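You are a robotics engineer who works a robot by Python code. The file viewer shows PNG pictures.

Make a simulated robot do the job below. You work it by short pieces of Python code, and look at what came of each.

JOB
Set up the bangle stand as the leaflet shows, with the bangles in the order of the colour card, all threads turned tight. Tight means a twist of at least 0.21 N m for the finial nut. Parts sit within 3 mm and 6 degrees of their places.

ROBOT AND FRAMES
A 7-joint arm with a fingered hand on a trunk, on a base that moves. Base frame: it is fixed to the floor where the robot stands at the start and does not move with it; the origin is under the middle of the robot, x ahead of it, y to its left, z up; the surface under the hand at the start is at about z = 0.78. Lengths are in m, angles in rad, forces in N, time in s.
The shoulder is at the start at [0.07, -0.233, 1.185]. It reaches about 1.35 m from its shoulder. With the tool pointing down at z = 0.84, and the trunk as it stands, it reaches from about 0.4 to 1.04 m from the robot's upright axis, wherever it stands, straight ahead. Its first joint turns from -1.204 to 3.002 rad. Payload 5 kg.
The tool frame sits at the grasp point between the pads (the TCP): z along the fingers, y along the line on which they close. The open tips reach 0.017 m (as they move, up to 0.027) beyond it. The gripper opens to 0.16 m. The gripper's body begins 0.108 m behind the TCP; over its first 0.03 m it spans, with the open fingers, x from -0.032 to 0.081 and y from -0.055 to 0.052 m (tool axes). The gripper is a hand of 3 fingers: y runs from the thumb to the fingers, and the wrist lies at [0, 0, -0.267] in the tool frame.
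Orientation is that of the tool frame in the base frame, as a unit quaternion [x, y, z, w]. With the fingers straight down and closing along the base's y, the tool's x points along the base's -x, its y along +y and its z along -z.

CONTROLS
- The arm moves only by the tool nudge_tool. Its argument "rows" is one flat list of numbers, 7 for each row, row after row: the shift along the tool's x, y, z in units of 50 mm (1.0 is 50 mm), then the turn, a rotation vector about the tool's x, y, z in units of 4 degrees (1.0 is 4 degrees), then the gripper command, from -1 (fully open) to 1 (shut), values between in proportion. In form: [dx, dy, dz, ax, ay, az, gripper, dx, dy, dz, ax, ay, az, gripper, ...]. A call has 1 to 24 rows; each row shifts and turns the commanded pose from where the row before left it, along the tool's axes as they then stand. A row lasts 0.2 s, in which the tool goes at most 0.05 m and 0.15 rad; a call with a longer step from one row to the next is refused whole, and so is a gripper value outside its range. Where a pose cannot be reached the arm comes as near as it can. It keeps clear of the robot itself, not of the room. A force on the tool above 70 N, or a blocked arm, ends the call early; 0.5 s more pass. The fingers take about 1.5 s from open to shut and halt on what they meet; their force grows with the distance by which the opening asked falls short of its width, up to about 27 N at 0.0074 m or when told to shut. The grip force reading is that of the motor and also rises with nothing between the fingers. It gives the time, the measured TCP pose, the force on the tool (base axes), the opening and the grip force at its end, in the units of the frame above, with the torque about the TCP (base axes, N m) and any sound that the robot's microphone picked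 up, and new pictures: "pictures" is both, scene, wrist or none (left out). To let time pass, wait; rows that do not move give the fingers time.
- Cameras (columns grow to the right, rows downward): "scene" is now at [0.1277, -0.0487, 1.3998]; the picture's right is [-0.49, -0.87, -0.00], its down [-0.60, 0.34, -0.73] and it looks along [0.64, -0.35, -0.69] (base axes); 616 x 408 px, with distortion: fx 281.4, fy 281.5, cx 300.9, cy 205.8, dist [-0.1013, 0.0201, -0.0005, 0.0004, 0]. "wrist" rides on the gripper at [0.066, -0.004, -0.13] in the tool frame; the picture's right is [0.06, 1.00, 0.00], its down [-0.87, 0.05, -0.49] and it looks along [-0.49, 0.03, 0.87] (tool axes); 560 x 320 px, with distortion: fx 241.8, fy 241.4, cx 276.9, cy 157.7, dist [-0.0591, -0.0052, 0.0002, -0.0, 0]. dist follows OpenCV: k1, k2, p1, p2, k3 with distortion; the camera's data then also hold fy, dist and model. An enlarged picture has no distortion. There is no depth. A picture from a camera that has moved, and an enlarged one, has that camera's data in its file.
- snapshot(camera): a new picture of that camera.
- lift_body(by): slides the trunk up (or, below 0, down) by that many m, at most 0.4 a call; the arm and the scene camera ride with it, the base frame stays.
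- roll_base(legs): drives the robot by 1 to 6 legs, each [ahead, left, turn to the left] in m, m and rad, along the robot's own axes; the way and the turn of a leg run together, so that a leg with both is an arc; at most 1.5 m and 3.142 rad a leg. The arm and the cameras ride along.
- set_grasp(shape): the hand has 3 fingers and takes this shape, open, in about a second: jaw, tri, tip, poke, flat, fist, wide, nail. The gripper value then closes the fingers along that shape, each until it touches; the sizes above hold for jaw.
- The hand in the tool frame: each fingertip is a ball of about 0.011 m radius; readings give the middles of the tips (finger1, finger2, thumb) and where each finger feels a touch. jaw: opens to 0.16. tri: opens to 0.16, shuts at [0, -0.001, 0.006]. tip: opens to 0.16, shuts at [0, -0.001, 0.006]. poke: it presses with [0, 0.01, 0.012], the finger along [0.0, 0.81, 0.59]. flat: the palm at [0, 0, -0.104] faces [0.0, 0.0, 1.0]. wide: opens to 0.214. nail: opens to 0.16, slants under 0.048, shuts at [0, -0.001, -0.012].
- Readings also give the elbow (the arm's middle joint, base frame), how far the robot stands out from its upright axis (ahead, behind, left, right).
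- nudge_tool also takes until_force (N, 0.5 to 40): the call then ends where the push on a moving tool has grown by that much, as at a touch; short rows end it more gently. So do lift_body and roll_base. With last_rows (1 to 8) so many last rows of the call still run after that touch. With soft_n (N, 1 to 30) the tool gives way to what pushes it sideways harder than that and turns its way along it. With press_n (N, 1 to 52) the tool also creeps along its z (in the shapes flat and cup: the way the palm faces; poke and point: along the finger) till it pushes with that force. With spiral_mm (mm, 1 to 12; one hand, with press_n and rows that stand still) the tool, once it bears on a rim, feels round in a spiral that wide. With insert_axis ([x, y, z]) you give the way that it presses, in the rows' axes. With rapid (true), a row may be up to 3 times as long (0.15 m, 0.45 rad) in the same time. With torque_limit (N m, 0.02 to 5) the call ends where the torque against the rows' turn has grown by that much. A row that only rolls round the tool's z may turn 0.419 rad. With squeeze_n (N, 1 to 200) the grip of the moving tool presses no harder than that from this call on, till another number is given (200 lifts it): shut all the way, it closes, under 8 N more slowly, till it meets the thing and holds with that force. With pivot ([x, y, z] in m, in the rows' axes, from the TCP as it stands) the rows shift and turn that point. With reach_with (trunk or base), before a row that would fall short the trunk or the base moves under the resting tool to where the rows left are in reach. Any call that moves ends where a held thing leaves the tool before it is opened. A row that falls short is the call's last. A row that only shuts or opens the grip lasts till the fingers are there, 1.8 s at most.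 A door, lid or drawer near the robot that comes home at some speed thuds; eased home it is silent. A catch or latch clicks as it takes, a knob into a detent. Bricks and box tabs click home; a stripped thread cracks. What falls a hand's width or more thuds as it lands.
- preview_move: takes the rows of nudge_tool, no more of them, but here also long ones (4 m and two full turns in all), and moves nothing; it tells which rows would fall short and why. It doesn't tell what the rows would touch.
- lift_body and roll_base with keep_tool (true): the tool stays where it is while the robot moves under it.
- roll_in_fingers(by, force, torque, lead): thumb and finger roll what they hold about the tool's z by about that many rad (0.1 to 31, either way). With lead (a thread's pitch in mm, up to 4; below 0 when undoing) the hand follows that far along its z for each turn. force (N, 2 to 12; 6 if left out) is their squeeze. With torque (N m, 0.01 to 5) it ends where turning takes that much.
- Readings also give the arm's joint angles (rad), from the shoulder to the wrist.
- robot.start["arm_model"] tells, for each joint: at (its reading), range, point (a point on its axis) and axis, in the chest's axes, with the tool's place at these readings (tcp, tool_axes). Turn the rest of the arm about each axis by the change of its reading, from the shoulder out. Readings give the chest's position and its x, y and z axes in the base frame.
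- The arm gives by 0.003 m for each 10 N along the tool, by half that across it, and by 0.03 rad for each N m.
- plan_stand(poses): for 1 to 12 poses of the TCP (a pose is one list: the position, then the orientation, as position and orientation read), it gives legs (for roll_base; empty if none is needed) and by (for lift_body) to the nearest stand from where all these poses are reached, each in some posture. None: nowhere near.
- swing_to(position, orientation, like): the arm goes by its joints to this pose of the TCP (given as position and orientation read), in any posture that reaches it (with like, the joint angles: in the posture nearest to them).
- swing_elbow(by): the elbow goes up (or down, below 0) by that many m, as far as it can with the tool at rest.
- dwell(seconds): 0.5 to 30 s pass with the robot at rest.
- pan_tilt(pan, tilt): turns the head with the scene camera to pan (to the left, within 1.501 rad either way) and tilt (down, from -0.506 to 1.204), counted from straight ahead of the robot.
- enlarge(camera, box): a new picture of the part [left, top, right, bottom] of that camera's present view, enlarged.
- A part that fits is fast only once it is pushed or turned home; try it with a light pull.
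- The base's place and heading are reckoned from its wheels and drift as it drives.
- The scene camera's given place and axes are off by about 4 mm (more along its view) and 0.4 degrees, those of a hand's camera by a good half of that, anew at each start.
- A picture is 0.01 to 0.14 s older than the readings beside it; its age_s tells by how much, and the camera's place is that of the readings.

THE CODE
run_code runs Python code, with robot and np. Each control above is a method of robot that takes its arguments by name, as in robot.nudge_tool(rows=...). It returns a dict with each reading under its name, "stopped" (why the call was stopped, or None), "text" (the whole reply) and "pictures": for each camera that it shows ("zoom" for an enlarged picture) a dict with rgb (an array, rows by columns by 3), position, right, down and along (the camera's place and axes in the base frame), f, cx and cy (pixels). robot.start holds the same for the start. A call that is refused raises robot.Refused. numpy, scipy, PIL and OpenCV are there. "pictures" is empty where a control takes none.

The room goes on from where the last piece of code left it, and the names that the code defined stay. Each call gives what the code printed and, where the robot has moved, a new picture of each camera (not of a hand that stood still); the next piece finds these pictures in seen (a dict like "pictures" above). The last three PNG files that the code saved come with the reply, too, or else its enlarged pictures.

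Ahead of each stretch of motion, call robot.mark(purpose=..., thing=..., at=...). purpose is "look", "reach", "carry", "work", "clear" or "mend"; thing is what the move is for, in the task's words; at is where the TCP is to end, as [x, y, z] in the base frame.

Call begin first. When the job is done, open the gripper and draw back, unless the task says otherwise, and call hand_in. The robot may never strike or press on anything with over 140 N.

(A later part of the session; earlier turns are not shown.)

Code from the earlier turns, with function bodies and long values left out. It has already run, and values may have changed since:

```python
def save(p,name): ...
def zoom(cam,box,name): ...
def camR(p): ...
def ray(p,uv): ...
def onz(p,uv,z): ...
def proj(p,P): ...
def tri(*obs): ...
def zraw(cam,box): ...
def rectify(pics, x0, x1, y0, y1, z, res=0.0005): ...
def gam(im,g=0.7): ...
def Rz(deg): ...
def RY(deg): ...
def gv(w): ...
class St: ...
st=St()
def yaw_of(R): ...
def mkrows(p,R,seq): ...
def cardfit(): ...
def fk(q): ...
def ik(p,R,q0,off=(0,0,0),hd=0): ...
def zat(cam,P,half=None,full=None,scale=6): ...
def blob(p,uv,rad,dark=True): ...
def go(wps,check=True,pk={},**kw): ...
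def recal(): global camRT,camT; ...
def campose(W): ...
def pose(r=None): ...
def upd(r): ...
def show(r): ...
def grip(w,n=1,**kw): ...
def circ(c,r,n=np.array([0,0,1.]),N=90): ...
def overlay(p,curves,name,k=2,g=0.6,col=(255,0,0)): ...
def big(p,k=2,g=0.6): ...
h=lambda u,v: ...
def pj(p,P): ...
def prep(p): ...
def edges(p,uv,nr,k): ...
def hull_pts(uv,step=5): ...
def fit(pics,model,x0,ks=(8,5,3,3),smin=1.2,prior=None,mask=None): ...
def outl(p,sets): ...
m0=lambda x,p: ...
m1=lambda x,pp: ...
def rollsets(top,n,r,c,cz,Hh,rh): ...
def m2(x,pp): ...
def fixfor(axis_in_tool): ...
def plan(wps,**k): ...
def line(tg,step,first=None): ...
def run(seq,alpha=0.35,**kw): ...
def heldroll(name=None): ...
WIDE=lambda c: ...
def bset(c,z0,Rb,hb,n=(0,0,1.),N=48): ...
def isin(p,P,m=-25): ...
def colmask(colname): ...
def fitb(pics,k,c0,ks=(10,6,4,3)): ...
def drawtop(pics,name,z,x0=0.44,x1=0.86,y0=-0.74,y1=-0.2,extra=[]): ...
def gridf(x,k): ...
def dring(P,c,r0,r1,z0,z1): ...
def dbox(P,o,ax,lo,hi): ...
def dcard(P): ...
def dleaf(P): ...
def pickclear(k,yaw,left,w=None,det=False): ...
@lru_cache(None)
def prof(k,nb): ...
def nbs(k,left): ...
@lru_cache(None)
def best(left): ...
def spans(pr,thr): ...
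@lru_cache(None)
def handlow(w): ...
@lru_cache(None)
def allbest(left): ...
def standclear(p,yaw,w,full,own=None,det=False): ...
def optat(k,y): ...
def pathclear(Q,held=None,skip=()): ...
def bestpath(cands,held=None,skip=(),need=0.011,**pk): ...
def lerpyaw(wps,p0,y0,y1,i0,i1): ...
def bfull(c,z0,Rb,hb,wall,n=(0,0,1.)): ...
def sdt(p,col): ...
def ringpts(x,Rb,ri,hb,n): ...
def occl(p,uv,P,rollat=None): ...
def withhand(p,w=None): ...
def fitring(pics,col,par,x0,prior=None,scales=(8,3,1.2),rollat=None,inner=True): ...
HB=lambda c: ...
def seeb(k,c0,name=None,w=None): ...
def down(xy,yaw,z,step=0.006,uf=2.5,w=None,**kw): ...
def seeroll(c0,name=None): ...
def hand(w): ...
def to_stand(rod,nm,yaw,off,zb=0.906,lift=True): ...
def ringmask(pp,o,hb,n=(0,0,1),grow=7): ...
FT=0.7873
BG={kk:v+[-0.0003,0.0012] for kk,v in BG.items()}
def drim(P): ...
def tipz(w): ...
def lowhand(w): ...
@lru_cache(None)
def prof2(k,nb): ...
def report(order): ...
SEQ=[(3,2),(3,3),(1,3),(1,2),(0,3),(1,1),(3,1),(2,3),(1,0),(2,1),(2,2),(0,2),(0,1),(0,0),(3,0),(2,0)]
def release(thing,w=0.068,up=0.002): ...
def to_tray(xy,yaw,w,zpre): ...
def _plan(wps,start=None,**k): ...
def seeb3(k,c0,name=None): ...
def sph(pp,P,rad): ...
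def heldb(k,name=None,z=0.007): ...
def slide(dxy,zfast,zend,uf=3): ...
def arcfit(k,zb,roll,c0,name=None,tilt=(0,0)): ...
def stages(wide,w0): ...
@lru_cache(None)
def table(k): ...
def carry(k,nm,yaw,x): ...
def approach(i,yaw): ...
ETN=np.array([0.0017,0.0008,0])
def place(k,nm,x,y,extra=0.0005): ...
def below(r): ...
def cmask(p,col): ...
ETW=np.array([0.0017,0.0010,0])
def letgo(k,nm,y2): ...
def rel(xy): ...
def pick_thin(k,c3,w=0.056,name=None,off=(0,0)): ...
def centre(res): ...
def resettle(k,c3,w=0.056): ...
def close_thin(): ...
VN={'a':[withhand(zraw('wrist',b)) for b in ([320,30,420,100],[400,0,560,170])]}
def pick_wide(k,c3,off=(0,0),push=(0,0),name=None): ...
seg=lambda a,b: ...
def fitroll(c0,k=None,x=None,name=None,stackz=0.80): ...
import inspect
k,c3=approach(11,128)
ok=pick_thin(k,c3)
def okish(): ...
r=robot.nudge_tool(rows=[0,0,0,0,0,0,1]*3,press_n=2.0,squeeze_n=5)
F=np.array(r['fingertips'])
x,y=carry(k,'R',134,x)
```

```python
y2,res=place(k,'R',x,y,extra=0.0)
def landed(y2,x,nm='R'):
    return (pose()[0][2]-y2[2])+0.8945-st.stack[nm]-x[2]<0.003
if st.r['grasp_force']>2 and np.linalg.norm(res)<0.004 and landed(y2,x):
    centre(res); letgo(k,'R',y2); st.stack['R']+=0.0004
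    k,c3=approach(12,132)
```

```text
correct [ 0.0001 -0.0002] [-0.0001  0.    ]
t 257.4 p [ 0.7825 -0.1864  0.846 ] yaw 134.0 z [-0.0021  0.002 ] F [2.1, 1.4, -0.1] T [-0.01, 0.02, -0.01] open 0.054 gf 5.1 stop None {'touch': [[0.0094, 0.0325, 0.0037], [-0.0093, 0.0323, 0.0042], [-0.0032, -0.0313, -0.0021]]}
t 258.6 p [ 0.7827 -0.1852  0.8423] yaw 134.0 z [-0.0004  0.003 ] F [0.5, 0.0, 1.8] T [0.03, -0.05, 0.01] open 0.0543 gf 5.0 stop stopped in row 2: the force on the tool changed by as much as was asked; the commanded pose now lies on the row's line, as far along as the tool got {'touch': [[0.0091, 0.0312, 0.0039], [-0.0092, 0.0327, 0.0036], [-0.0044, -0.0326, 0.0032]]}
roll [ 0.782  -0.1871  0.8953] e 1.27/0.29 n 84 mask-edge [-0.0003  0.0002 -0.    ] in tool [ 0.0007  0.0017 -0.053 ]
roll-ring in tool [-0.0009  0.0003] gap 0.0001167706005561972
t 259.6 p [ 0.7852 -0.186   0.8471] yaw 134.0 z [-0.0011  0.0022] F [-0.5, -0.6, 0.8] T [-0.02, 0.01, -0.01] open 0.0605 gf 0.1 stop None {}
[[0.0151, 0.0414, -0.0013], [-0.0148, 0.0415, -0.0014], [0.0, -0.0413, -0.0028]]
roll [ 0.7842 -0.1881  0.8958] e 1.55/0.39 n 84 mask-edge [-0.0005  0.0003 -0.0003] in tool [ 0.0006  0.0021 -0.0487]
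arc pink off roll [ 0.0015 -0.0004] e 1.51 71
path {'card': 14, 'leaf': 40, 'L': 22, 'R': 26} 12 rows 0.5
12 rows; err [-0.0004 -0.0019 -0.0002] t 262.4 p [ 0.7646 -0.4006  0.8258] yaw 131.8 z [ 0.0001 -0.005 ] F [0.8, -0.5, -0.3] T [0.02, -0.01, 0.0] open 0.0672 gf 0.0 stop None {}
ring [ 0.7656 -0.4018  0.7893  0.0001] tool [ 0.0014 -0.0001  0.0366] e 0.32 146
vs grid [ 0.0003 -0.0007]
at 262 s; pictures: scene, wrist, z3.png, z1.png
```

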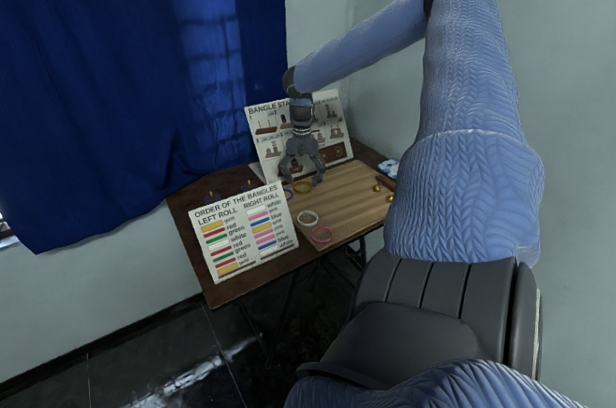

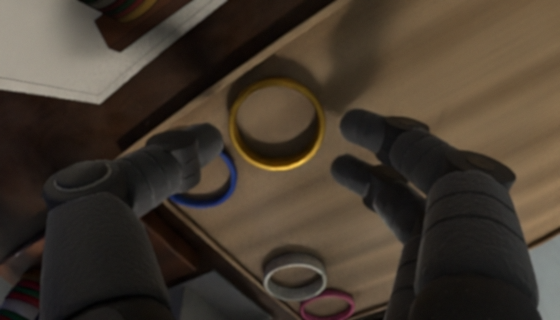

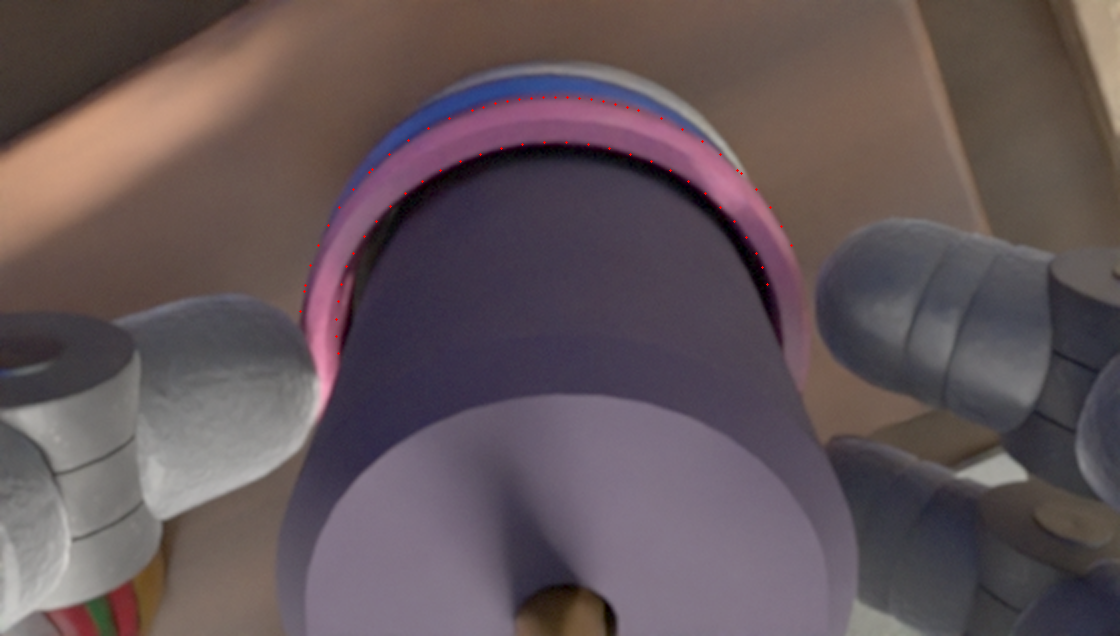

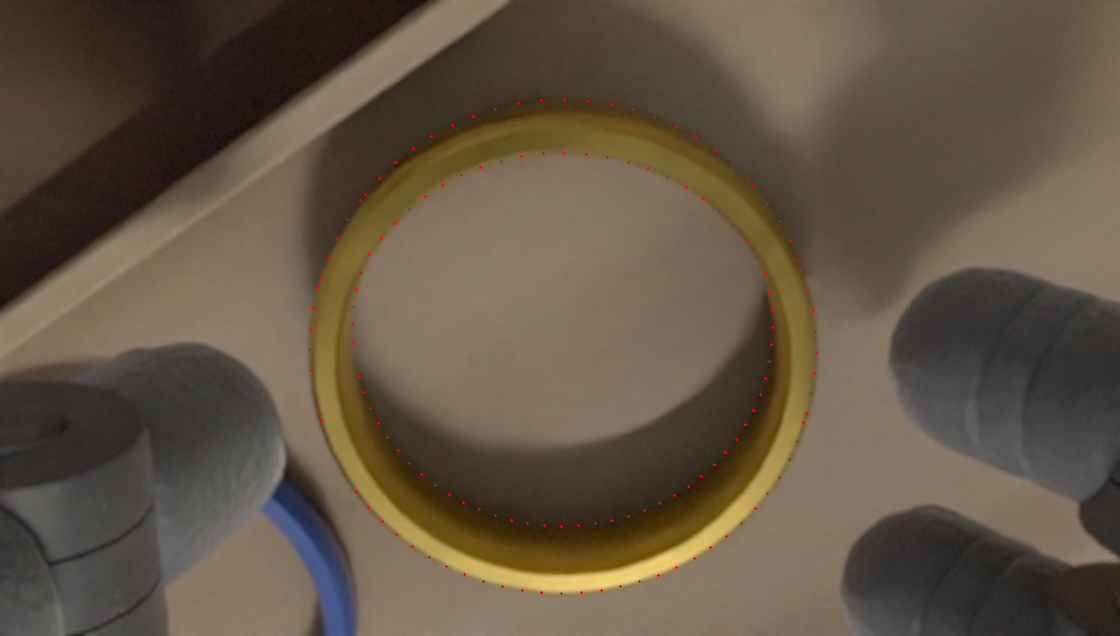

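```python
print(optat(k,132), ETW, ETN)
```

```text
((0.069, 0, 0), np.float64(3.5)) [0.0017 0.001  0.    ] [0.0017 0.0008 0.    ]
at 262 s; pictures: none, as the robot has not moved
```

```python
ok=pick_wide(k,c3,push=(0.0005,0.002));print(ok)
if ok:
    x=heldb(k,None,z=st.hz+0.0005)
    x,y=carry(k,'R',134,x)
```

```text
t 265.4 p [ 0.7657 -0.4013  0.8029] yaw 131.7 z [ 0.0021 -0.0057] F [-0.8, -0.3, 2.0] T [0.0, 0.03, 0.02] open 0.0643 gf 1.0 stop None {'mean force': [-0.12, 0.0, 1.71], 'touch': [None, [-0.0145, 0.0325, 0.0022], [-0.0019, -0.0324, 0.0026]]}
[[0.0151, 0.042, 0.0014], [-0.0154, 0.0424, 0.0012], [0.0, -0.0429, -0.0012]]
ring [ 0.764  -0.4036  0.7897  0.0001] tool [0.0005 0.0028 0.0132] e 0.38 138
t 267.2 p [ 0.7669 -0.4003  0.7994] yaw 131.7 z [ 0.001  -0.0065] F [0.4, 0.4, 3.3] T [0.05, 0.0, 0.02] open 0.0635 gf 4.4 stop None {'mean force': [0.22, 0.45, 1.79], 'touch': [[0.0117, 0.0323, 0.0006], [-0.0134, 0.0329, -0.0002], [-0.0016, -0.0327, -0.0002]]}
[[0.015, 0.041, 0.0001], [-0.0146, 0.0424, -0.0003], [-0.0001, -0.0416, -0.0003]] [0.0005, 0.0001, 0.0001]
ring [ 0.7652 -0.4023  0.7888  0.0001] tool [0.0003 0.0025 0.0106] e 0.37 134
tip centres over floor [0.0125 0.0129 0.0129]
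True
held [0.0003 0.0026 0.0106] tilt deg [ 0.5384 -0.0403] glow 0.0001 e 0.35 137
{'card': 13, 'leaf': 123, 'L': 19}
path {'card': 29, 'leaf': 32, 'L': 46, 'R': 14} 11 rows 0.33
12 rows; err [-0.0019 -0.002   0.0001] t 270.0 p [ 0.7813 -0.1871  0.9166] yaw 134.0 z [ 0.0037 -0.0009] F [0.0, 0.4, 0.3] T [-0.02, -0.04, -0.02] open 0.0635 gf 4.1 stop None {'touch': [[0.0117, 0.0324, -0.0006], [-0.0144, 0.0331, -0.0001], [-0.0018, -0.0325, 0.0003]]}
held [0.0004 0.0026 0.01  ] tilt deg [-0.0725 -0.1588] glow -0.0002 e 0.91 136
roll [ 0.7831 -0.188   0.894 ] e 0.62/0.34 n 50 mask-edge [-0.0008  0.0008 -0.0023] in tool [ 0.0019 -0.0006  0.0226]
at 270 s; pictures: scene, wrist, z2.png
```

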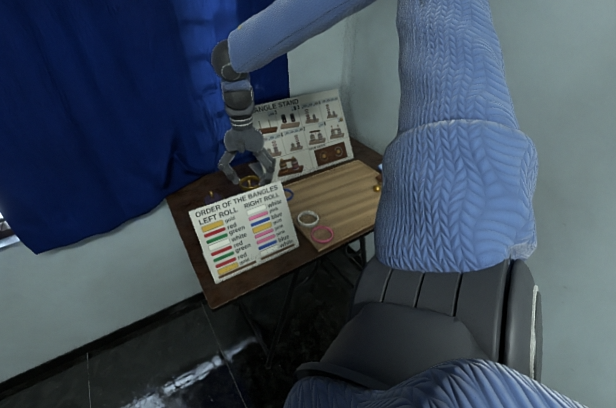

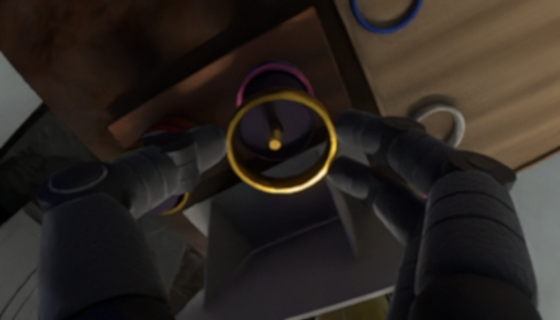

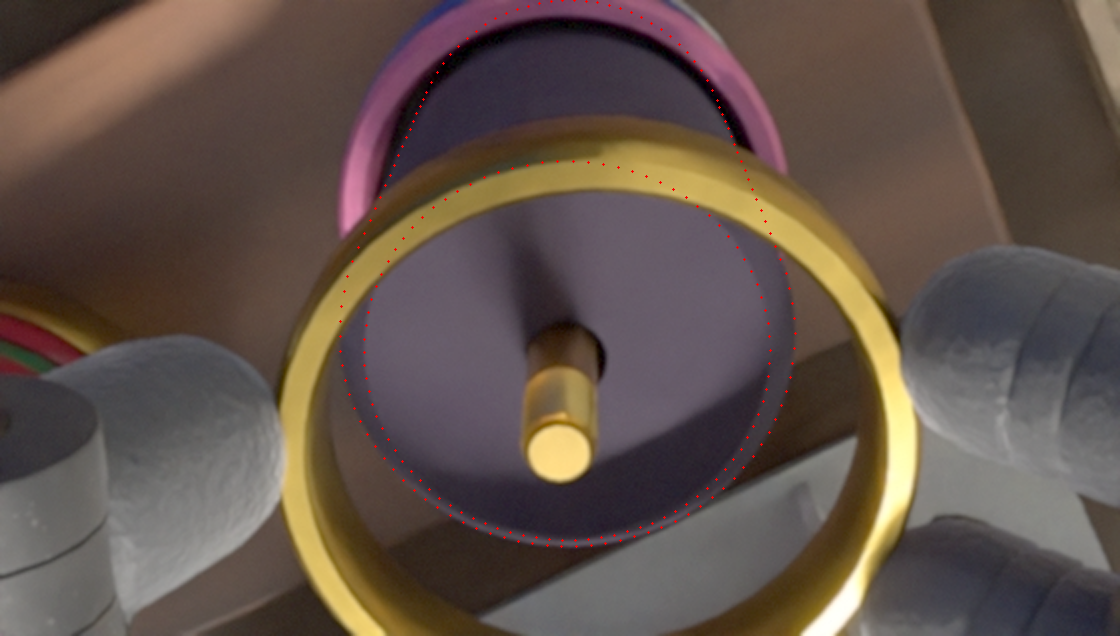

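```python
y2,res=place(k,'R',x,y,extra=0.0)
if st.r['grasp_force']>2 and np.linalg.norm(res)<0.004 and landed(y2,x):
    centre(res); letgo(k,'R',y2); st.stack['R']+=0.0004
    print(optat(SEQ[13],124))
    k,c3=approach(13,124)
```

```text
correct [0.0034 0.0011] [0.0026 0.0002]
t 271.6 p [ 0.7857 -0.1855  0.8602] yaw 134.0 z [ 0.0049 -0.0035] F [-0.1, 0.0, -0.5] T [0.0, 0.02, 0.02] open 0.0635 gf 4.1 stop None {'touch': [[0.0119, 0.0322, 0.0], [-0.014, 0.0334, 0.0002], [-0.0015, -0.0328, -0.0002]]}
t 272.5 p [ 0.7856 -0.185   0.8542] yaw 134.1 z [ 0.0049 -0.0019] F [0.0, 0.1, 0.4] T [-0.01, 0.01, -0.02] open 0.0635 gf 4.0 stop None {'touch': [[0.0128, 0.0319, 0.0002], [-0.0136, 0.0327, 0.0001], [-0.0022, -0.0318, 0.0002]]}
roll [ 0.784  -0.1887  0.8951] e 1.57/0.33 n 77 mask-edge [-0.0009  0.0007 -0.0007] in tool [ 0.0016  0.0037 -0.0409]
roll-ring in tool [0.001  0.0011] gap 5.7408875682321905e-05
t 273.5 p [ 0.7839 -0.184   0.8577] yaw 134.0 z [ 0.0055 -0.0027] F [-0.3, -1.2, -0.3] T [0.02, 0.01, -0.01] open 0.0697 gf 0.0 stop None {}
[[0.0143, 0.0441, 0.0046], [-0.0152, 0.0457, 0.0044], [0.0, -0.046, 0.0032]]
roll [ 0.7835 -0.1873  0.8955] e 1.33/0.40 n 76 mask-edge [-0.0008  0.0007 -0.001 ] in tool [ 0.0024  0.0025 -0.0378]
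arc gold off roll [-0.0005  0.0019] e 1.33 68
((0.0665, 0, 0), np.float64(5.0))
path {'card': 17, 'leaf': 35, 'L': 26, 'R': 24} 10 rows 0.28
10 rows; err [ 0.0011  0.0002 -0.0004] t 276.0 p [ 0.7819 -0.3211  0.8176] yaw 124.1 z [0.0033 0.0009] F [0.2, -0.2, -0.5] T [0.01, 0.04, 0.02] open 0.057 gf 0.0 stop None {}
ring [ 0.7823 -0.3231  0.7895 -0.0001] tool [0.0018 0.0008 0.028 ] e 0.29 142
vs grid [0.0015 0.0008]
at 276 s; pictures: scene, wrist, z3.png, z1.png
```

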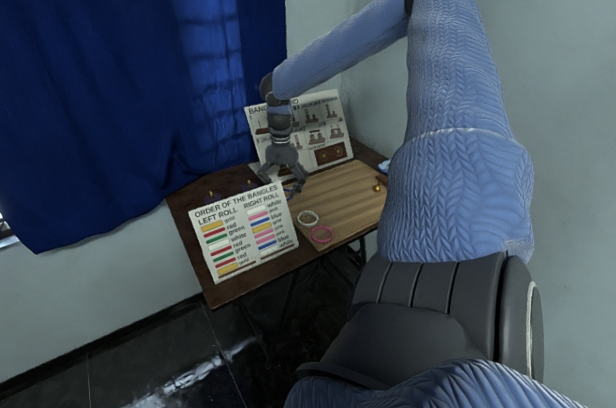

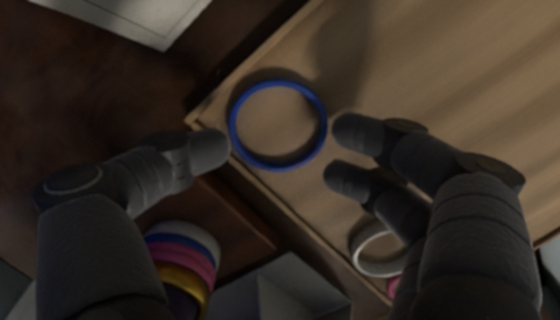

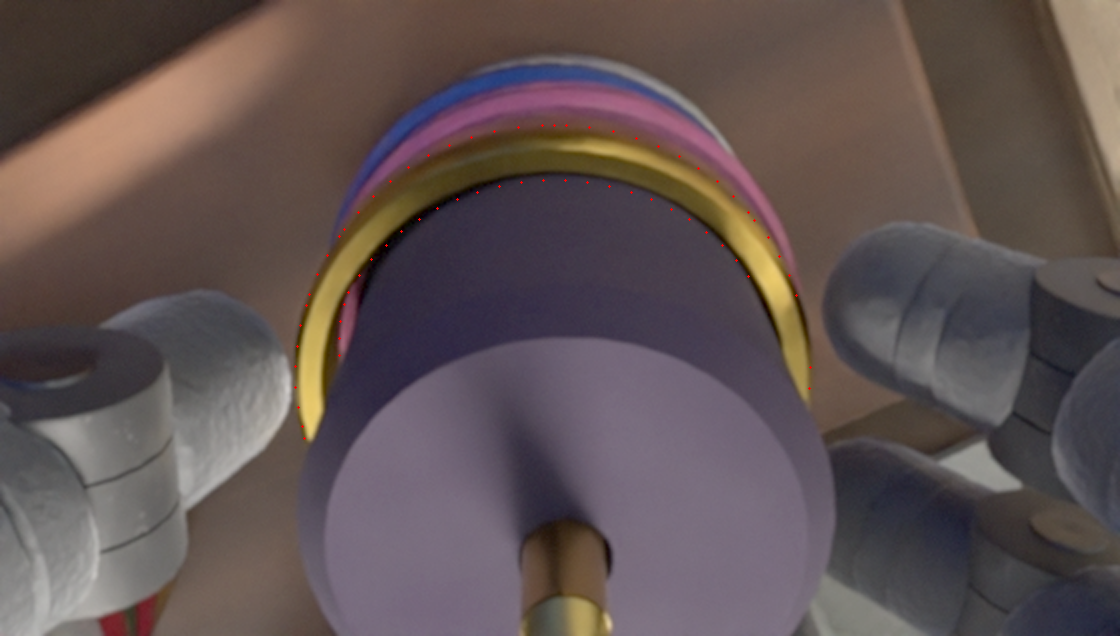

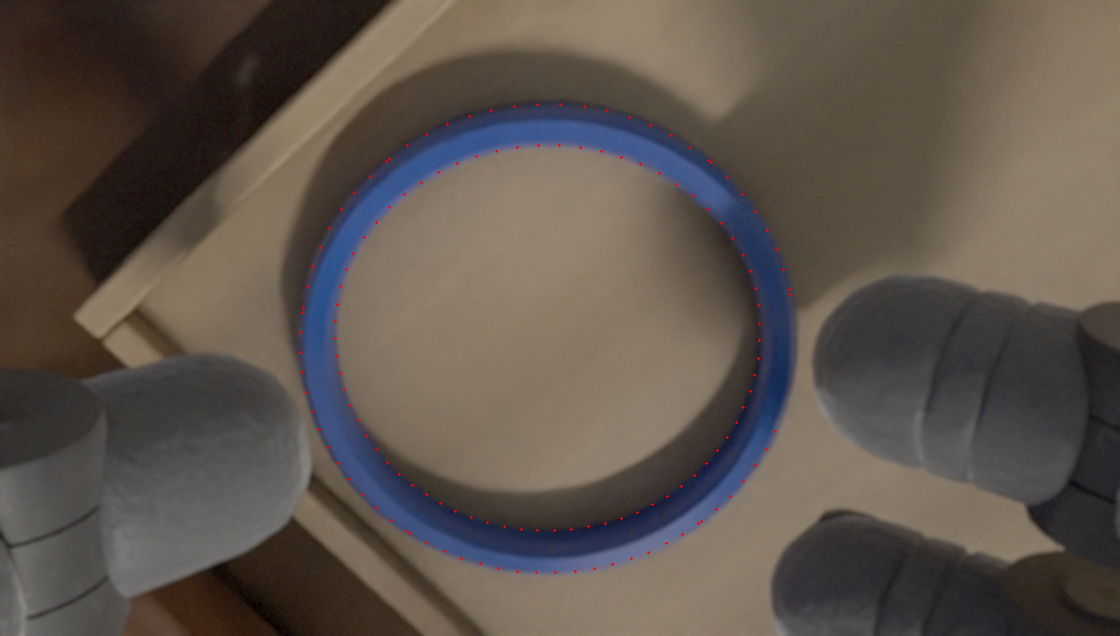

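```python
ok=pick_thin(k,c3);print(ok)
if ok or okish():
    x=heldb(k,None,z=0.0065)
    x,y=carry(k,'R',134,x)
```

```text
t 278.2 p [ 0.781  -0.3203  0.7953] yaw 124.2 z [0.0048 0.0006] F [0.0, 0.5, 2.6] T [0.03, -0.01, -0.03] open 0.056 gf 0.0 stop None {'mean force': [0.11, 0.19, 0.38], 'touch': [[0.0114, 0.0318, 0.001], None, [0.0005, -0.0332, 0.0014]]}
ring [ 0.7816 -0.3234  0.7893 -0.0001] tool [0.0029 0.0013 0.0059] e 0.34 121
t 279.2 p [ 0.781  -0.3203  0.7957] yaw 124.2 z [0.0062 0.0011] F [0.1, -0.7, 3.8] T [0.05, -0.09, 0.05] open 0.0545 gf 5.2 stop None {'mean force': [-0.3, -0.02, 2.64], 'touch': [[0.0115, 0.0318, 0.0006], [-0.0091, 0.0325, 0.003], [0.0004, -0.0322, 0.0024]]}
touch below centre [0.0066, 0.0108, 0.0106] gap 0.0743
False
held [0.0033 0.0013 0.0061] tilt deg [-0.1457  0.2085] glow -0.0001 e 0.30 126
{'card': 16, 'leaf': 129, 'L': 21}
path {'card': 28, 'leaf': 31, 'L': 48, 'R': 16} 10 rows 0.28
11 rows; err [0.0001 0.0005 0.0001] t 281.7 p [ 0.7832 -0.1849  0.9122] yaw 134.0 z [ 0.0004 -0.0022] F [0.2, -0.1, 0.5] T [0.01, 0.0, -0.03] open 0.0536 gf 5.3 stop None {'touch': [[0.0098, 0.033, 0.0039], [-0.0091, 0.0297, 0.0025], [0.0053, -0.0332, 0.0045]]}
held [0.0031 0.0012 0.0065] tilt deg [ 2.3222 -0.3256] glow 0.0003 e 0.68 128
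roll [ 0.7838 -0.1877  0.8949] e 0.62/0.43 n 61 mask-edge [-0.0008  0.0007 -0.0014] in tool [0.0024 0.0015 0.0173]
at 282 s; pictures: scene, wrist, z2.png
```

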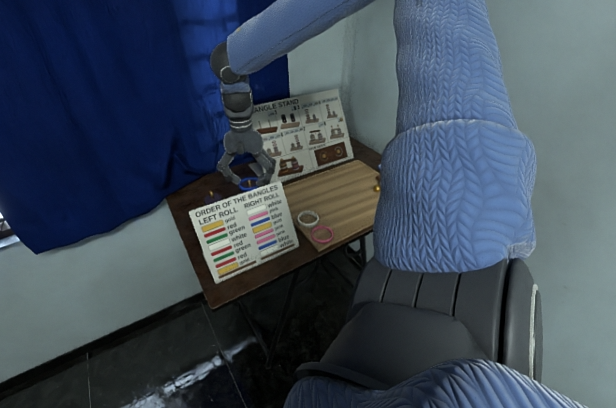

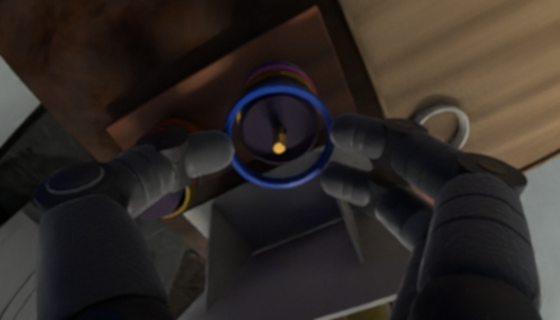

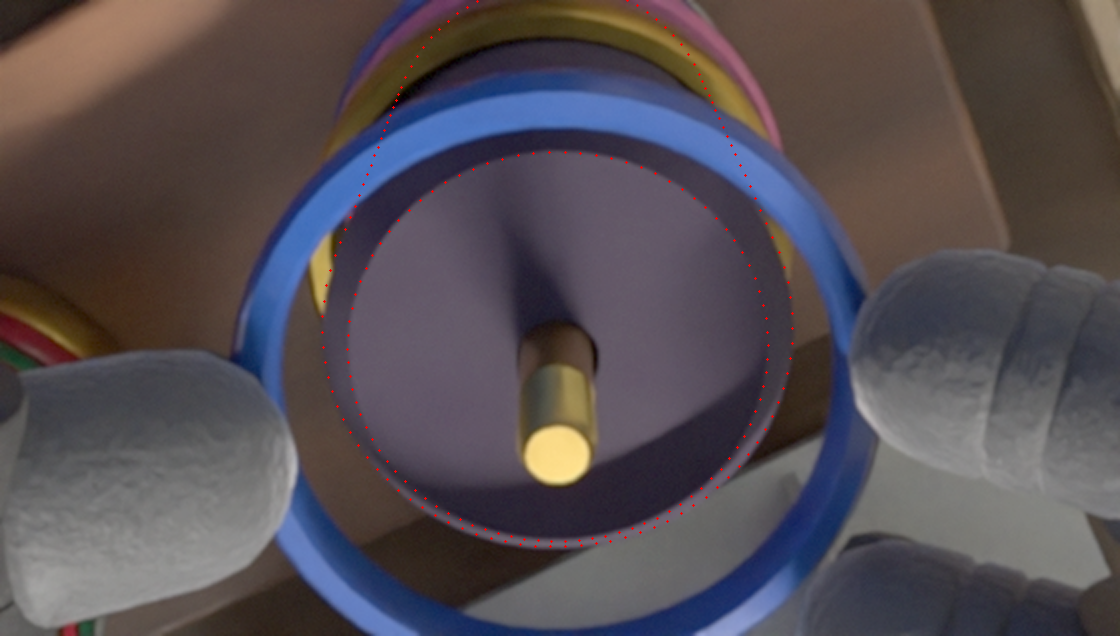

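```python
y2,res=place(k,'R',x,y,extra=0.0)
if st.r['grasp_force']>2 and np.linalg.norm(res)<0.004 and landed(y2,x):
    centre(res); letgo(k,'R',y2); st.stack['R']+=0.0004
print(st.left)
for yy in range(-110,216,6): print(yy,optat(SEQ[14],yy),end=' | ')
sv=set(st.left);st.left.discard(SEQ[14]);print()
for yy in range(20,216,6): print(yy,optat(SEQ[15],yy),end=' | ')
st.left=sv
```

```text
correct [-0.0002  0.0004] [-0.0005  0.0004]
t 282.9 p [ 0.7827 -0.1841  0.8698] yaw 133.9 z [ 0.0018 -0.0017] F [0.2, 1.2, 0.0] T [-0.01, 0.0, -0.01] open 0.0536 gf 5.0 stop None {'touch': [[0.0097, 0.0337, 0.0041], [-0.0085, 0.0308, 0.0014], [0.0048, -0.0324, 0.0027]]}
t 284.1 p [ 0.7835 -0.1841  0.8643] yaw 134.0 z [ 0.0021 -0.0029] F [0.6, 0.0, 1.3] T [-0.04, 0.04, 0.03] open 0.0535 gf 5.1 stop stopped in row 2: the force on the tool changed by as much as was asked; the commanded pose now lies on the row's line, as far along as the tool got {'touch': [[0.0105, 0.0335, 0.0032], [-0.0091, 0.0328, 0.0023], [0.0045, -0.0331, 0.004]]}
roll [ 0.7832 -0.1877  0.896 ] e 1.13/0.36 n 67 mask-edge [-0.0003  0.0001 -0.0003] in tool [ 0.0024  0.0027 -0.0317]
roll-ring in tool [-0.0008  0.0015] gap -0.0015896462530205413
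t 285.0 p [ 0.7833 -0.1855  0.8683] yaw 133.9 z [ 0.0034 -0.0014] F [0.7, -0.3, 1.3] T [0.02, 0.03, 0.01] open 0.0582 gf 0.2 stop None {}
[[0.0152, 0.0412, -0.0008], [-0.0145, 0.0411, -0.0012], [0.0004, -0.0419, -0.0033]]
roll [ 0.7834 -0.1886  0.8953] e 1.08/0.37 n 68 mask-edge [-0.0004  0.0001 -0.0004] in tool [ 0.0024  0.002  -0.0269]
arc blue off roll [ 0.0016 -0.0012] e 0.67 69
{(2, 0), (3, 0)}
-110 ((0.0665, 0, 0), np.float64(-5.5)) | -104 ((0.0665, 0, -0.0015), np.float64(-4.5)) | -98 ((0.0665, 0, -0.0015), np.float64(-4.8)) | -92 ((0.0665, 0, 0), np.float64(-5.8)) | -86 ((0.0665, 0, -0.0015), np.float64(-5.7)) | -80 ((0.0665, 0.002, -0.0015), np.float64(-5.4)) | -74 ((0.0665, 0, -0.0015), np.float64(-5.6)) | -68 ((0.0665, 0.002, -0.0015), np.float64(-4.3)) | -62 ((0.0665, 0.002, 0), np.float64(-2.5)) | -56 ((0.0665, 0, 0), np.float64(-5.6)) | -50 ((0.0665, 0, 0), np.float64(-8.2)) | -44 ((0.0665, 0, 0), np.float64(-7.8)) | -38 ((0.0665, 0, 0), np.float64(-6.5)) | -32 ((0.0665, 0, 0), np.float64(-5.8)) | -26 ((0.0665, 0, 0), np.float64(-8.2)) | -20 ((0.0665, 0, 0), np.float64(-7.9)) | -14 ((0.0665, 0, 0), np.float64(-6.8)) | -8 ((0.0665, 0, 0), np.float64(-5.3)) | -2 ((0.0665, 0, 0), np.float64(-3.4)) | 4 ((0.0665, 0, -0.0015), np.float64(0.6)) | 10 ((0.0665, 0, -0.0015), np.float64(0.1)) | 16 ((0.0665, 0, -0.0015), np.float64(-0.1)) | 22 ((0.0665, 0, -0.0015), np.float64(0.1)) | 28 ((0.0665, 0, -0.0015), np.float64(0.7)) | 34 ((0.0665, 0, 0), np.float64(0.7)) | 40 ((0.0665, 0, -0.0015), np.float64(0.7)) | 46 ((0.0665, 0, -0.0015), np.float64(0.5)) | 52 ((0.0665, 0, -0.0015), np.float64(-0.2)) | 58 ((0.0665, 0.002, 0), np.float64(-1.2)) | 64 ((0.0665, 0.002, 0.0015), np.float64(-2.5)) | 70 ((0.0665, 0, 0.0015), np.float64(-4.3)) | 76 ((0.0665, 0, 0.0015), np.float64(-4.7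)) | 82 ((0.0665, 0, 0.0015), np.float64(-4.7)) | 88 ((0.0665, 0, 0.0015), np.float64(-4.2)) | 94 ((0.0665, -0.002, 0.0015), np.float64(-2.2)) | 100 ((0.0665, 0, 0.0015), np.float64(-1.3)) | 106 ((0.0665, 0, -0.0015), np.float64(0.3)) | 112 ((0.0665, 0, -0.0015), np.float64(0.6)) | 118 ((0.0665, 0, -0.0015), np.float64(0.7)) | 124 ((0.0665, 0, 0), np.float64(0.1)) | 130 ((0.0665, 0, 0), np.float64(-5.9)) | 136 ((0.0665, 0, 0), np.float64(-10.6)) | 142 ((0.0665, 0, 0), np.float64(-12.4)) | 148 ((0.0665, 0, 0), np.float64(-9.1)) | 154 ((0.0665, 0, 0), np.float64(-5.4)) | 160 ((0.0665, 0, 0), np.float64(-1.4)) | 166 ((0.0665, 0, 0.0015), np.float64(-0.3)) | 172 ((0.0665, 0, 0.0015), np.float64(-0.4)) | 178 ((0.0665, 0, 0.0015), np.float64(-0.3)) | 184 ((0.0665, 0, 0.0015), np.float64(0.1)) | 190 ((0.0665, 0, 0.0015), np.float64(1.0)) | 196 ((0.0665, 0, 0.0015), np.float64(1.8)) | 202 ((0.0665, -0.002, 0), np.float64(2.5)) | 208 ((0.0665, -0.002, 0), np.float64(3.0)) | 214 ((0.0665, -0.002, 0), np.float64(0.2)) | 
20 ((0.0665, 0, 0), np.float64(-10.9)) | 26 ((0.0665, 0, 0), np.float64(-10.0)) | 32 ((0.0665, 0, 0), np.float64(-6.2)) | 38 ((0.0665, 0, -0.0015), np.float64(-2.2)) | 44 ((0.0665, 0.002, -0.0015), np.float64(-0.6)) | 50 ((0.0665, 0.002, 0), np.float64(1.2)) | 56 ((0.069, 0, 0), np.float64(2.9)) | 62 ((0.069, 0, 0), np.float64(3.5)) | 68 ((0.069, 0, 0), np.float64(3.5)) | 74 ((0.069, 0, 0), np.float64(3.5)) | 80 ((0.069, 0, 0), np.float64(3.5)) | 86 ((0.069, 0, 0), np.float64(3.5)) | 92 ((0.069, 0, 0), np.float64(3.5)) | 98 ((0.069, 0, 0), np.float64(3.5)) | 104 ((0.069, 0, 0), np.float64(3.5)) | 110 ((0.069, 0, 0), np.float64(3.5)) | 116 ((0.069, 0, 0), np.float64(3.3)) | 122 ((0.0665, 0, 0), np.float64(0.5)) | 128 ((0.0665, 0, 0), np.float64(-5.2)) | 134 ((0.0665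, 0, 0), np.float64(-10.1)) | 140 ((0.0665, 0, 0), np.float64(-14.3)) | 146 ((0.0665, 0, 0), np.float64(-17.8)) | 152 ((0.0665, 0, 0), np.float64(-20.4)) | 158 ((0.0665, 0, 0), np.float64(-22.2)) | 164 ((0.0665, 0, 0), np.float64(-15.6)) | 170 ((0.0665, 0, 0), np.float64(-7.4)) | 176 ((0.0665, 0, 0), np.float64(-6.5)) | 182 ((0.0665, 0, 0), np.float64(-12.3)) | 188 ((0.0665, 0, 0), np.float64(-17.5)) | 194 ((0.0665, 0, 0), np.float64(-15.2)) | 200 ((0.0665, 0, 0), np.float64(-10.5)) | 206 ((0.0665, 0, 0), np.float64(-3.7)) | 212 ((0.0665, 0, 0), np.float64(-1.3)) |
at 285 s; pictures: scene, wrist, z3.png
```

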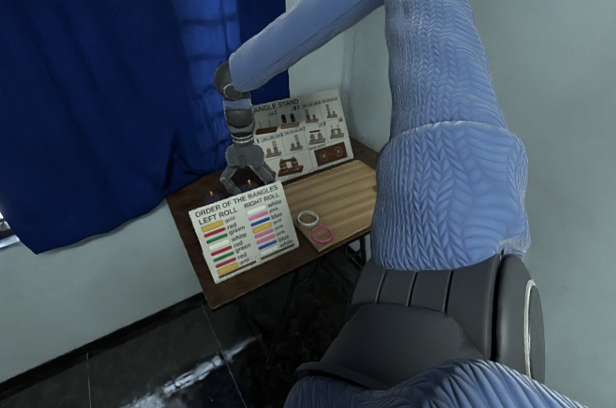

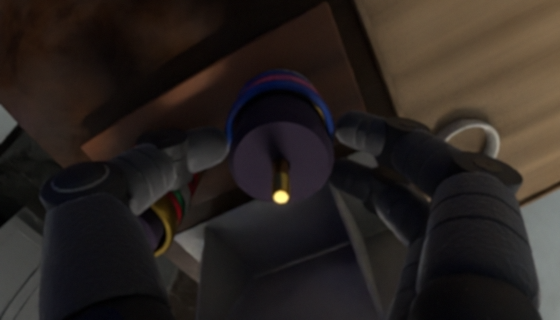

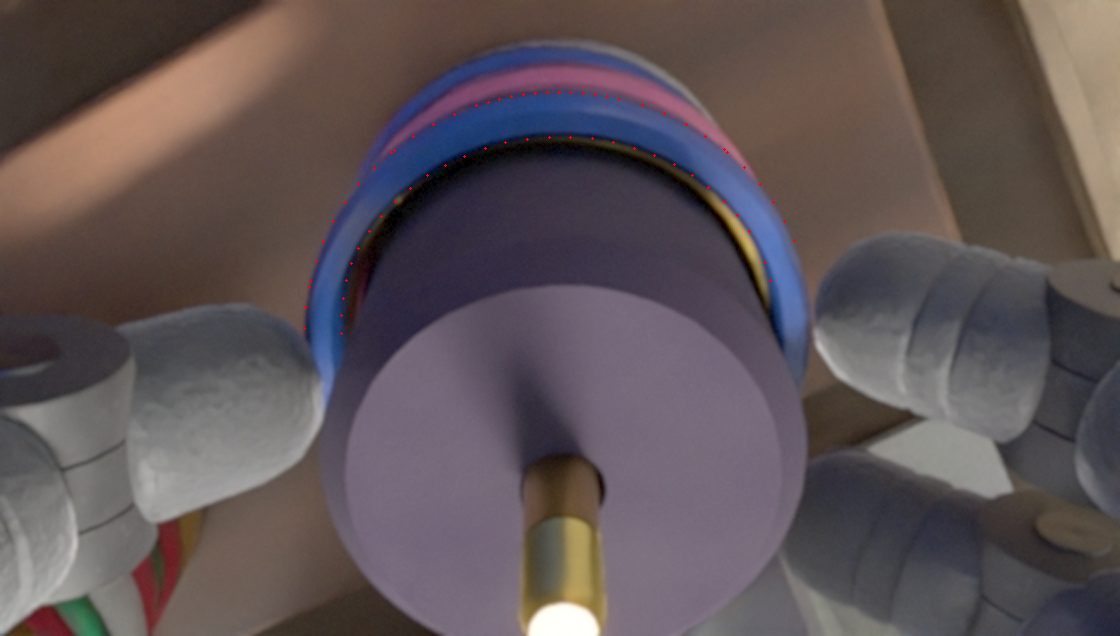

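```python
print(FT,BG[(3,0)],BG[(2,0)])
S=hand(0.056);print(S[[0,17,34]])
for yy in list(range(100,132,3))+list(range(160,216,5)):
    P=(S[:,:3]+[0,0.0005,0])@RY(yy).T+np.r_[BG[(3,0)],FT+0.0068];r=S[:,3]
    print(yy,'rim %.1f white %.1f card %.1f'%(1000*(drim(P)-r).min(),1000*(dring(P,BG[(2,0)],-1,0.034,FT-1,FT+0.014)-r).min(),1000*(dcard(P)-r).min()))
```

```text
0.7873 [ 0.5491 -0.2725] [ 0.6263 -0.2883]
[[-0.0152  0.0375 -0.0068  0.011 ]
 [ 0.0152  0.0375 -0.0068  0.011 ]
 [ 0.     -0.0394 -0.0082  0.0115]]
100 rim -1.6 white -3.6 card 34.9
103 rim -1.6 white -2.3 card 32.0
106 rim -1.6 white -0.7 card 29.0
109 rim -1.5 white 1.0 card 24.9
112 rim -1.5 white 2.9 card 20.9
115 rim -1.4 white 4.9 card 17.0
118 rim -1.3 white 7.1 card 13.1
121 rim -1.0 white 9.4 card 9.3
124 rim -0.8 white 11.7 card 5.7
127 rim -0.4 white 14.0 card 2.3
130 rim 0.2 white 16.4 card -0.6
160 rim -0.4 white 35.0 card 4.1
165 rim -0.5 white 31.5 card 7.5
170 rim -0.5 white 28.0 card 10.9
175 rim -0.4 white 24.4 card 14.6
180 rim -0.3 white 20.9 card 18.8
185 rim -0.1 white 17.3 card 23.3
190 rim 0.3 white 13.8 card 27.9
195 rim 1.0 white 10.4 card 26.4
200 rim 1.9 white 6.8 card 24.5
205 rim 3.1 white 3.0 card 23.8
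210 rim 4.5 white -0.9 card 24.3
215 rim 5.3 white -4.3 card 25.3
at 285 s; pictures: none, as the robot has not moved
```

```python
k,c3=approach(14,203)
```

```text
path {'card': 16, 'leaf': 137, 'L': 27, 'R': 33} 16 rows 0.46
16 rows; err [-0.0016 -0.0025 -0.0025] t 288.6 p [ 0.5475 -0.2764  0.8155] yaw 202.7 z [-0.0012  0.0034] F [-1.1, 0.0, 0.6] T [0.02, -0.02, -0.04] open 0.0562 gf 0.0 stop None {}
ring [ 0.5529 -0.2748  0.7873  0.0002] tool [0.0056 0.0007 0.0282] e 0.31 141
vs grid [ 0.0014 -0.0003]
at 289 s; pictures: scene, wrist, z1.png
```

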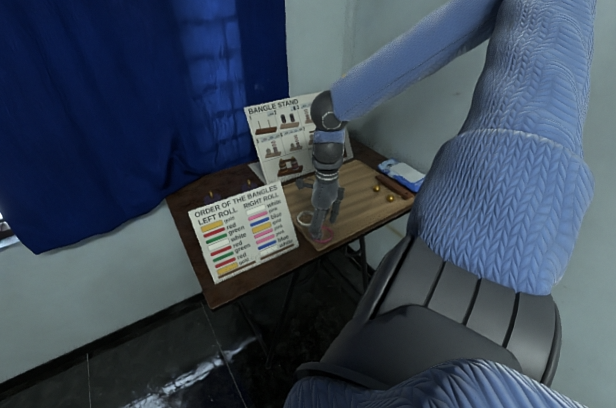

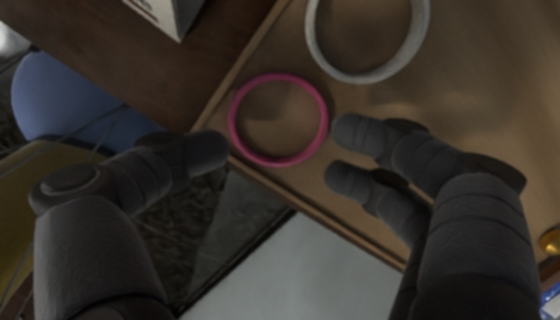

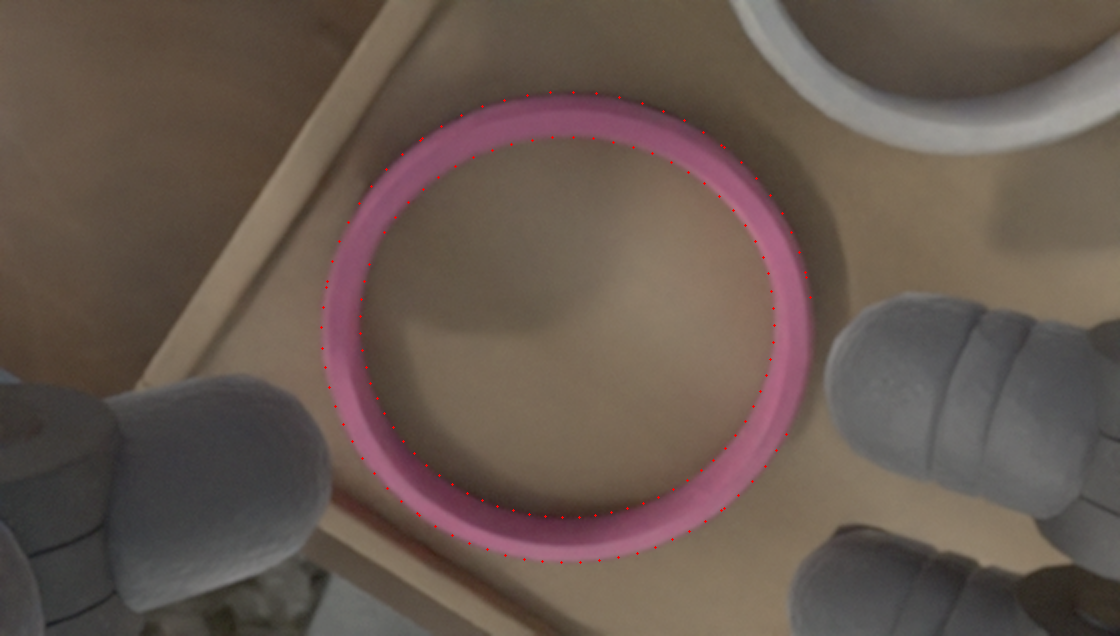

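```python
ok=pick_thin(k,c3,off=(-0.001,0));print(ok)
if ok or okish():
    x=heldb(k,None,z=0.0065)
    x,y=carry(k,'R',202,x)
```

```text
t 290.7 p [ 0.5501 -0.2763  0.7965] yaw 203.2 z [-0.0021  0.003 ] F [-0.2, 0.7, 2.5] T [0.06, 0.03, 0.01] open 0.0562 gf 0.0 stop None {'mean force': [-0.08, 0.37, 1.23], 'touch': [None, None, [0.0003, -0.0343, 0.0019]]}
ring [ 0.5533 -0.2757  0.79    0.0002] tool [0.0032 0.0006 0.0065] e 0.42 127
t 291.6 p [ 0.5502 -0.2764  0.7961] yaw 203.2 z [-0.0022  0.0028] F [-0.4, 0.3, 2.0] T [0.05, 0.0, 0.01] open 0.0514 gf 4.8 stop None {'mean force': [-0.1, 0.08, 1.96], 'touch': [[0.0085, 0.0321, 0.0018], [-0.0084, 0.0312, 0.0012], [0.0034, -0.0335, 0.0031]]}
touch below centre [0.011, 0.0112, 0.0115] gap 0.07544999999999999
True
held [0.0035 0.0013 0.0054] tilt deg [-0.675  -1.0203] glow 0.0002 e 0.37 124
{'card': 29, 'leaf': 93, 'L': 31}
path {'card': 20, 'leaf': 109, 'L': 51, 'R': 19} 13 rows 0.43
14 rows; err [ 0.0004  0.0001 -0.0021] t 294.9 p [ 0.7835 -0.1854  0.9093] yaw 202.2 z [-0.0029  0.0034] F [0.4, 0.5, -0.1] T [0.05, -0.01, 0.0] open 0.051 gf 5.0 stop None {'touch': [[0.0091, 0.0304, 0.0011], [-0.0089, 0.0302, 0.0009], [0.0047, -0.035, 0.0046]]}
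held [0.0031 0.0006 0.0056] tilt deg [-0.1784 -2.0351] glow 0.0004 e 1.15 123
roll [ 0.7841 -0.1895  0.8942] e 0.52/0.39 n 50 mask-edge [-0.001  -0.0002 -0.0015] in tool [-0.0009  0.0042  0.0151]
at 295 s; pictures: scene, wrist, z2.png
```

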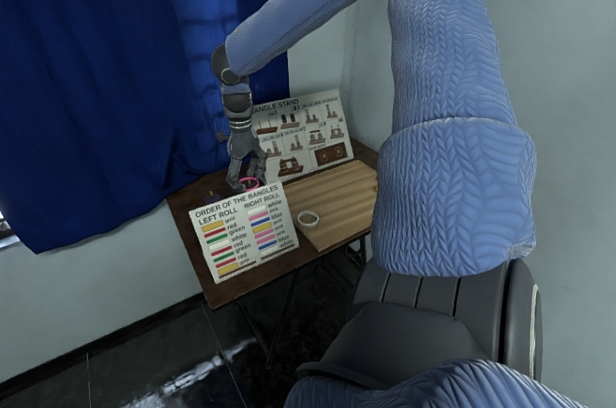

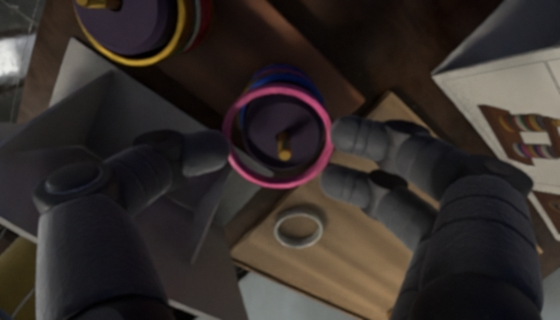

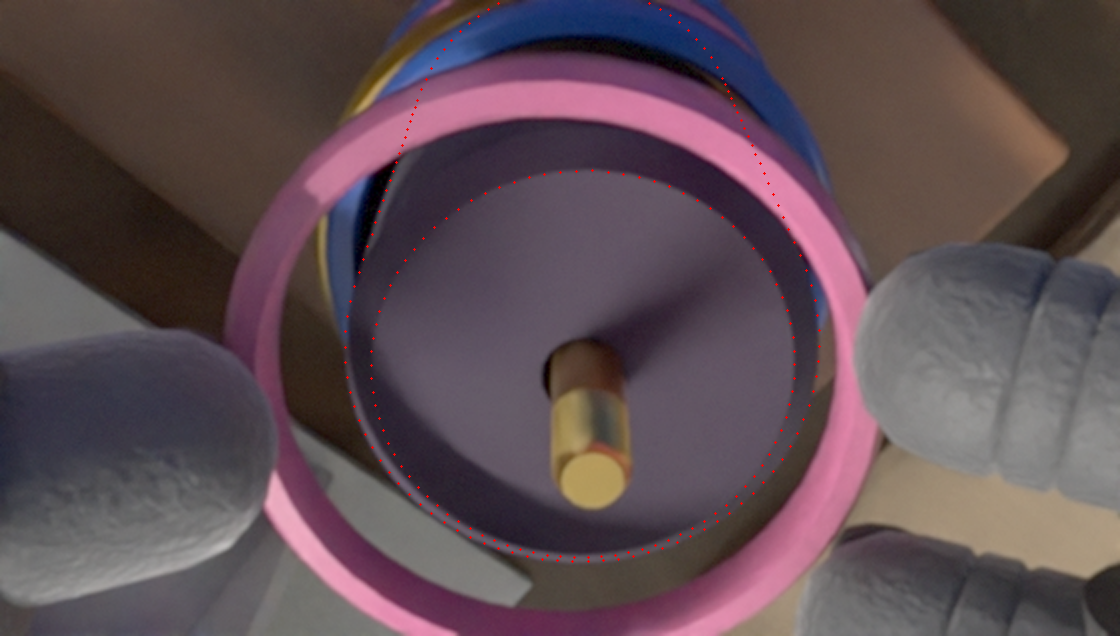

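```python
src=inspect.getsource(place).replace("extra=0.0005):","extra=0.0005,w1=0.55):").replace("0.55*d1+0.45*d2","w1*d1+(1-w1)*d2")
exec(src)
y2,res=place(k,'R',x,y,extra=0.0005,w1=0.85)
```

```text
correct [-0.0022 -0.0047] [-0.0008 -0.0014]
t 296.0 p [ 0.7806 -0.1884  0.8743] yaw 202.1 z [-0.0001 -0.0051] F [-0.3, -0.1, -0.6] T [0.01, -0.01, -0.02] open 0.051 gf 5.2 stop None {'touch': [[0.01, 0.0307, 0.0008], [-0.0088, 0.0301, 0.0002], [0.0046, -0.035, 0.0049]]}
t 297.1 p [ 0.7832 -0.1876  0.8709] yaw 202.2 z [ 0.0007 -0.0002] F [-0.1, -0.3, 0.1] T [0.03, 0.06, 0.01] open 0.051 gf 4.3 stop stopped in row 2: the force on the tool changed by as much as was asked; the commanded pose now lies on the row's line, as far along as the tool got {'touch': [[0.0088, 0.0308, 0.0003], [-0.0085, 0.0304, 0.0], [0.0049, -0.0349, 0.004]]}
roll [ 0.7859 -0.1877  0.8942] e 0.54/0.30 n 66 mask-edge [0.0005 0.0003 0.0002] in tool [ 0.0025  0.0012 -0.0233]
roll-ring in tool [-0.0006  0.0005] gap -0.00014697532936936483
at 297 s; pictures: scene, wrist, 755_zoom.png
```

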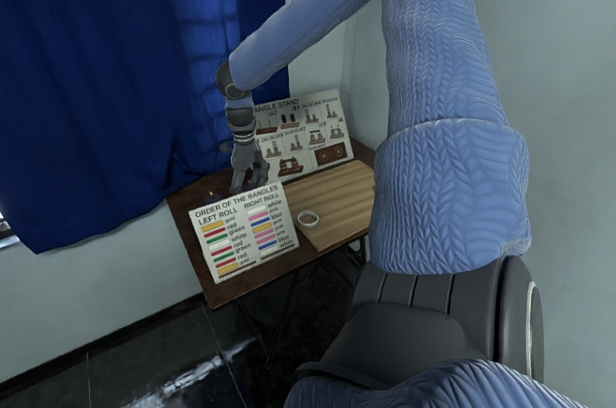

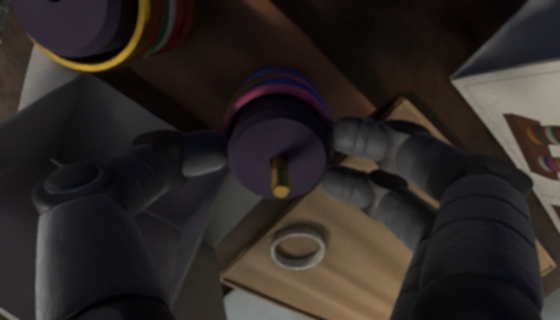

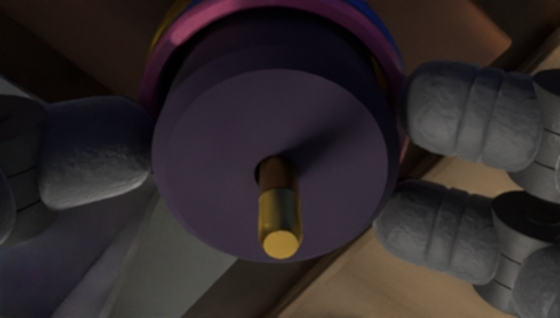

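```python
letgo(k,'R',y2); st.stack['R']+=0.0004
k,c3=approach(15,110)
```

```text
t 297.9 p [ 0.7804 -0.1866  0.8771] yaw 202.1 z [ 0.0015 -0.001 ] F [-0.6, 0.1, -0.3] T [0.02, 0.0, -0.02] open 0.0563 gf 0.0 stop None {}
[[0.0153, 0.0406, -0.0033], [-0.0152, 0.0406, -0.0043], [-0.0003, -0.0428, -0.0028]]
roll [ 0.7847 -0.1873  0.8951] e 0.69/0.28 n 61 mask-edge [-0.001  -0.0002 -0.0015] in tool [ 0.0036  0.0023 -0.018 ]
arc pink off roll [0.0002 0.001 ] e 1.38 65
path {'card': 24, 'leaf': 96, 'L': 39, 'R': 25} 17 rows 0.35
17 rows; err [-0.0032  0.     -0.0002] t 301.7 p [ 0.6231 -0.2898  0.8258] yaw 109.8 z [-0.0035 -0.0007] F [0.6, -0.6, -0.7] T [0.0, -0.02, 0.01] open 0.0676 gf 0.1 stop None {}
ring [ 0.6259 -0.2906  0.791  -0.0003] tool [ 0.0017 -0.0025  0.0348] e 0.84 146
vs grid [0.0003 0.0016]
at 302 s; pictures: scene, wrist, z3.png, z1.png
```

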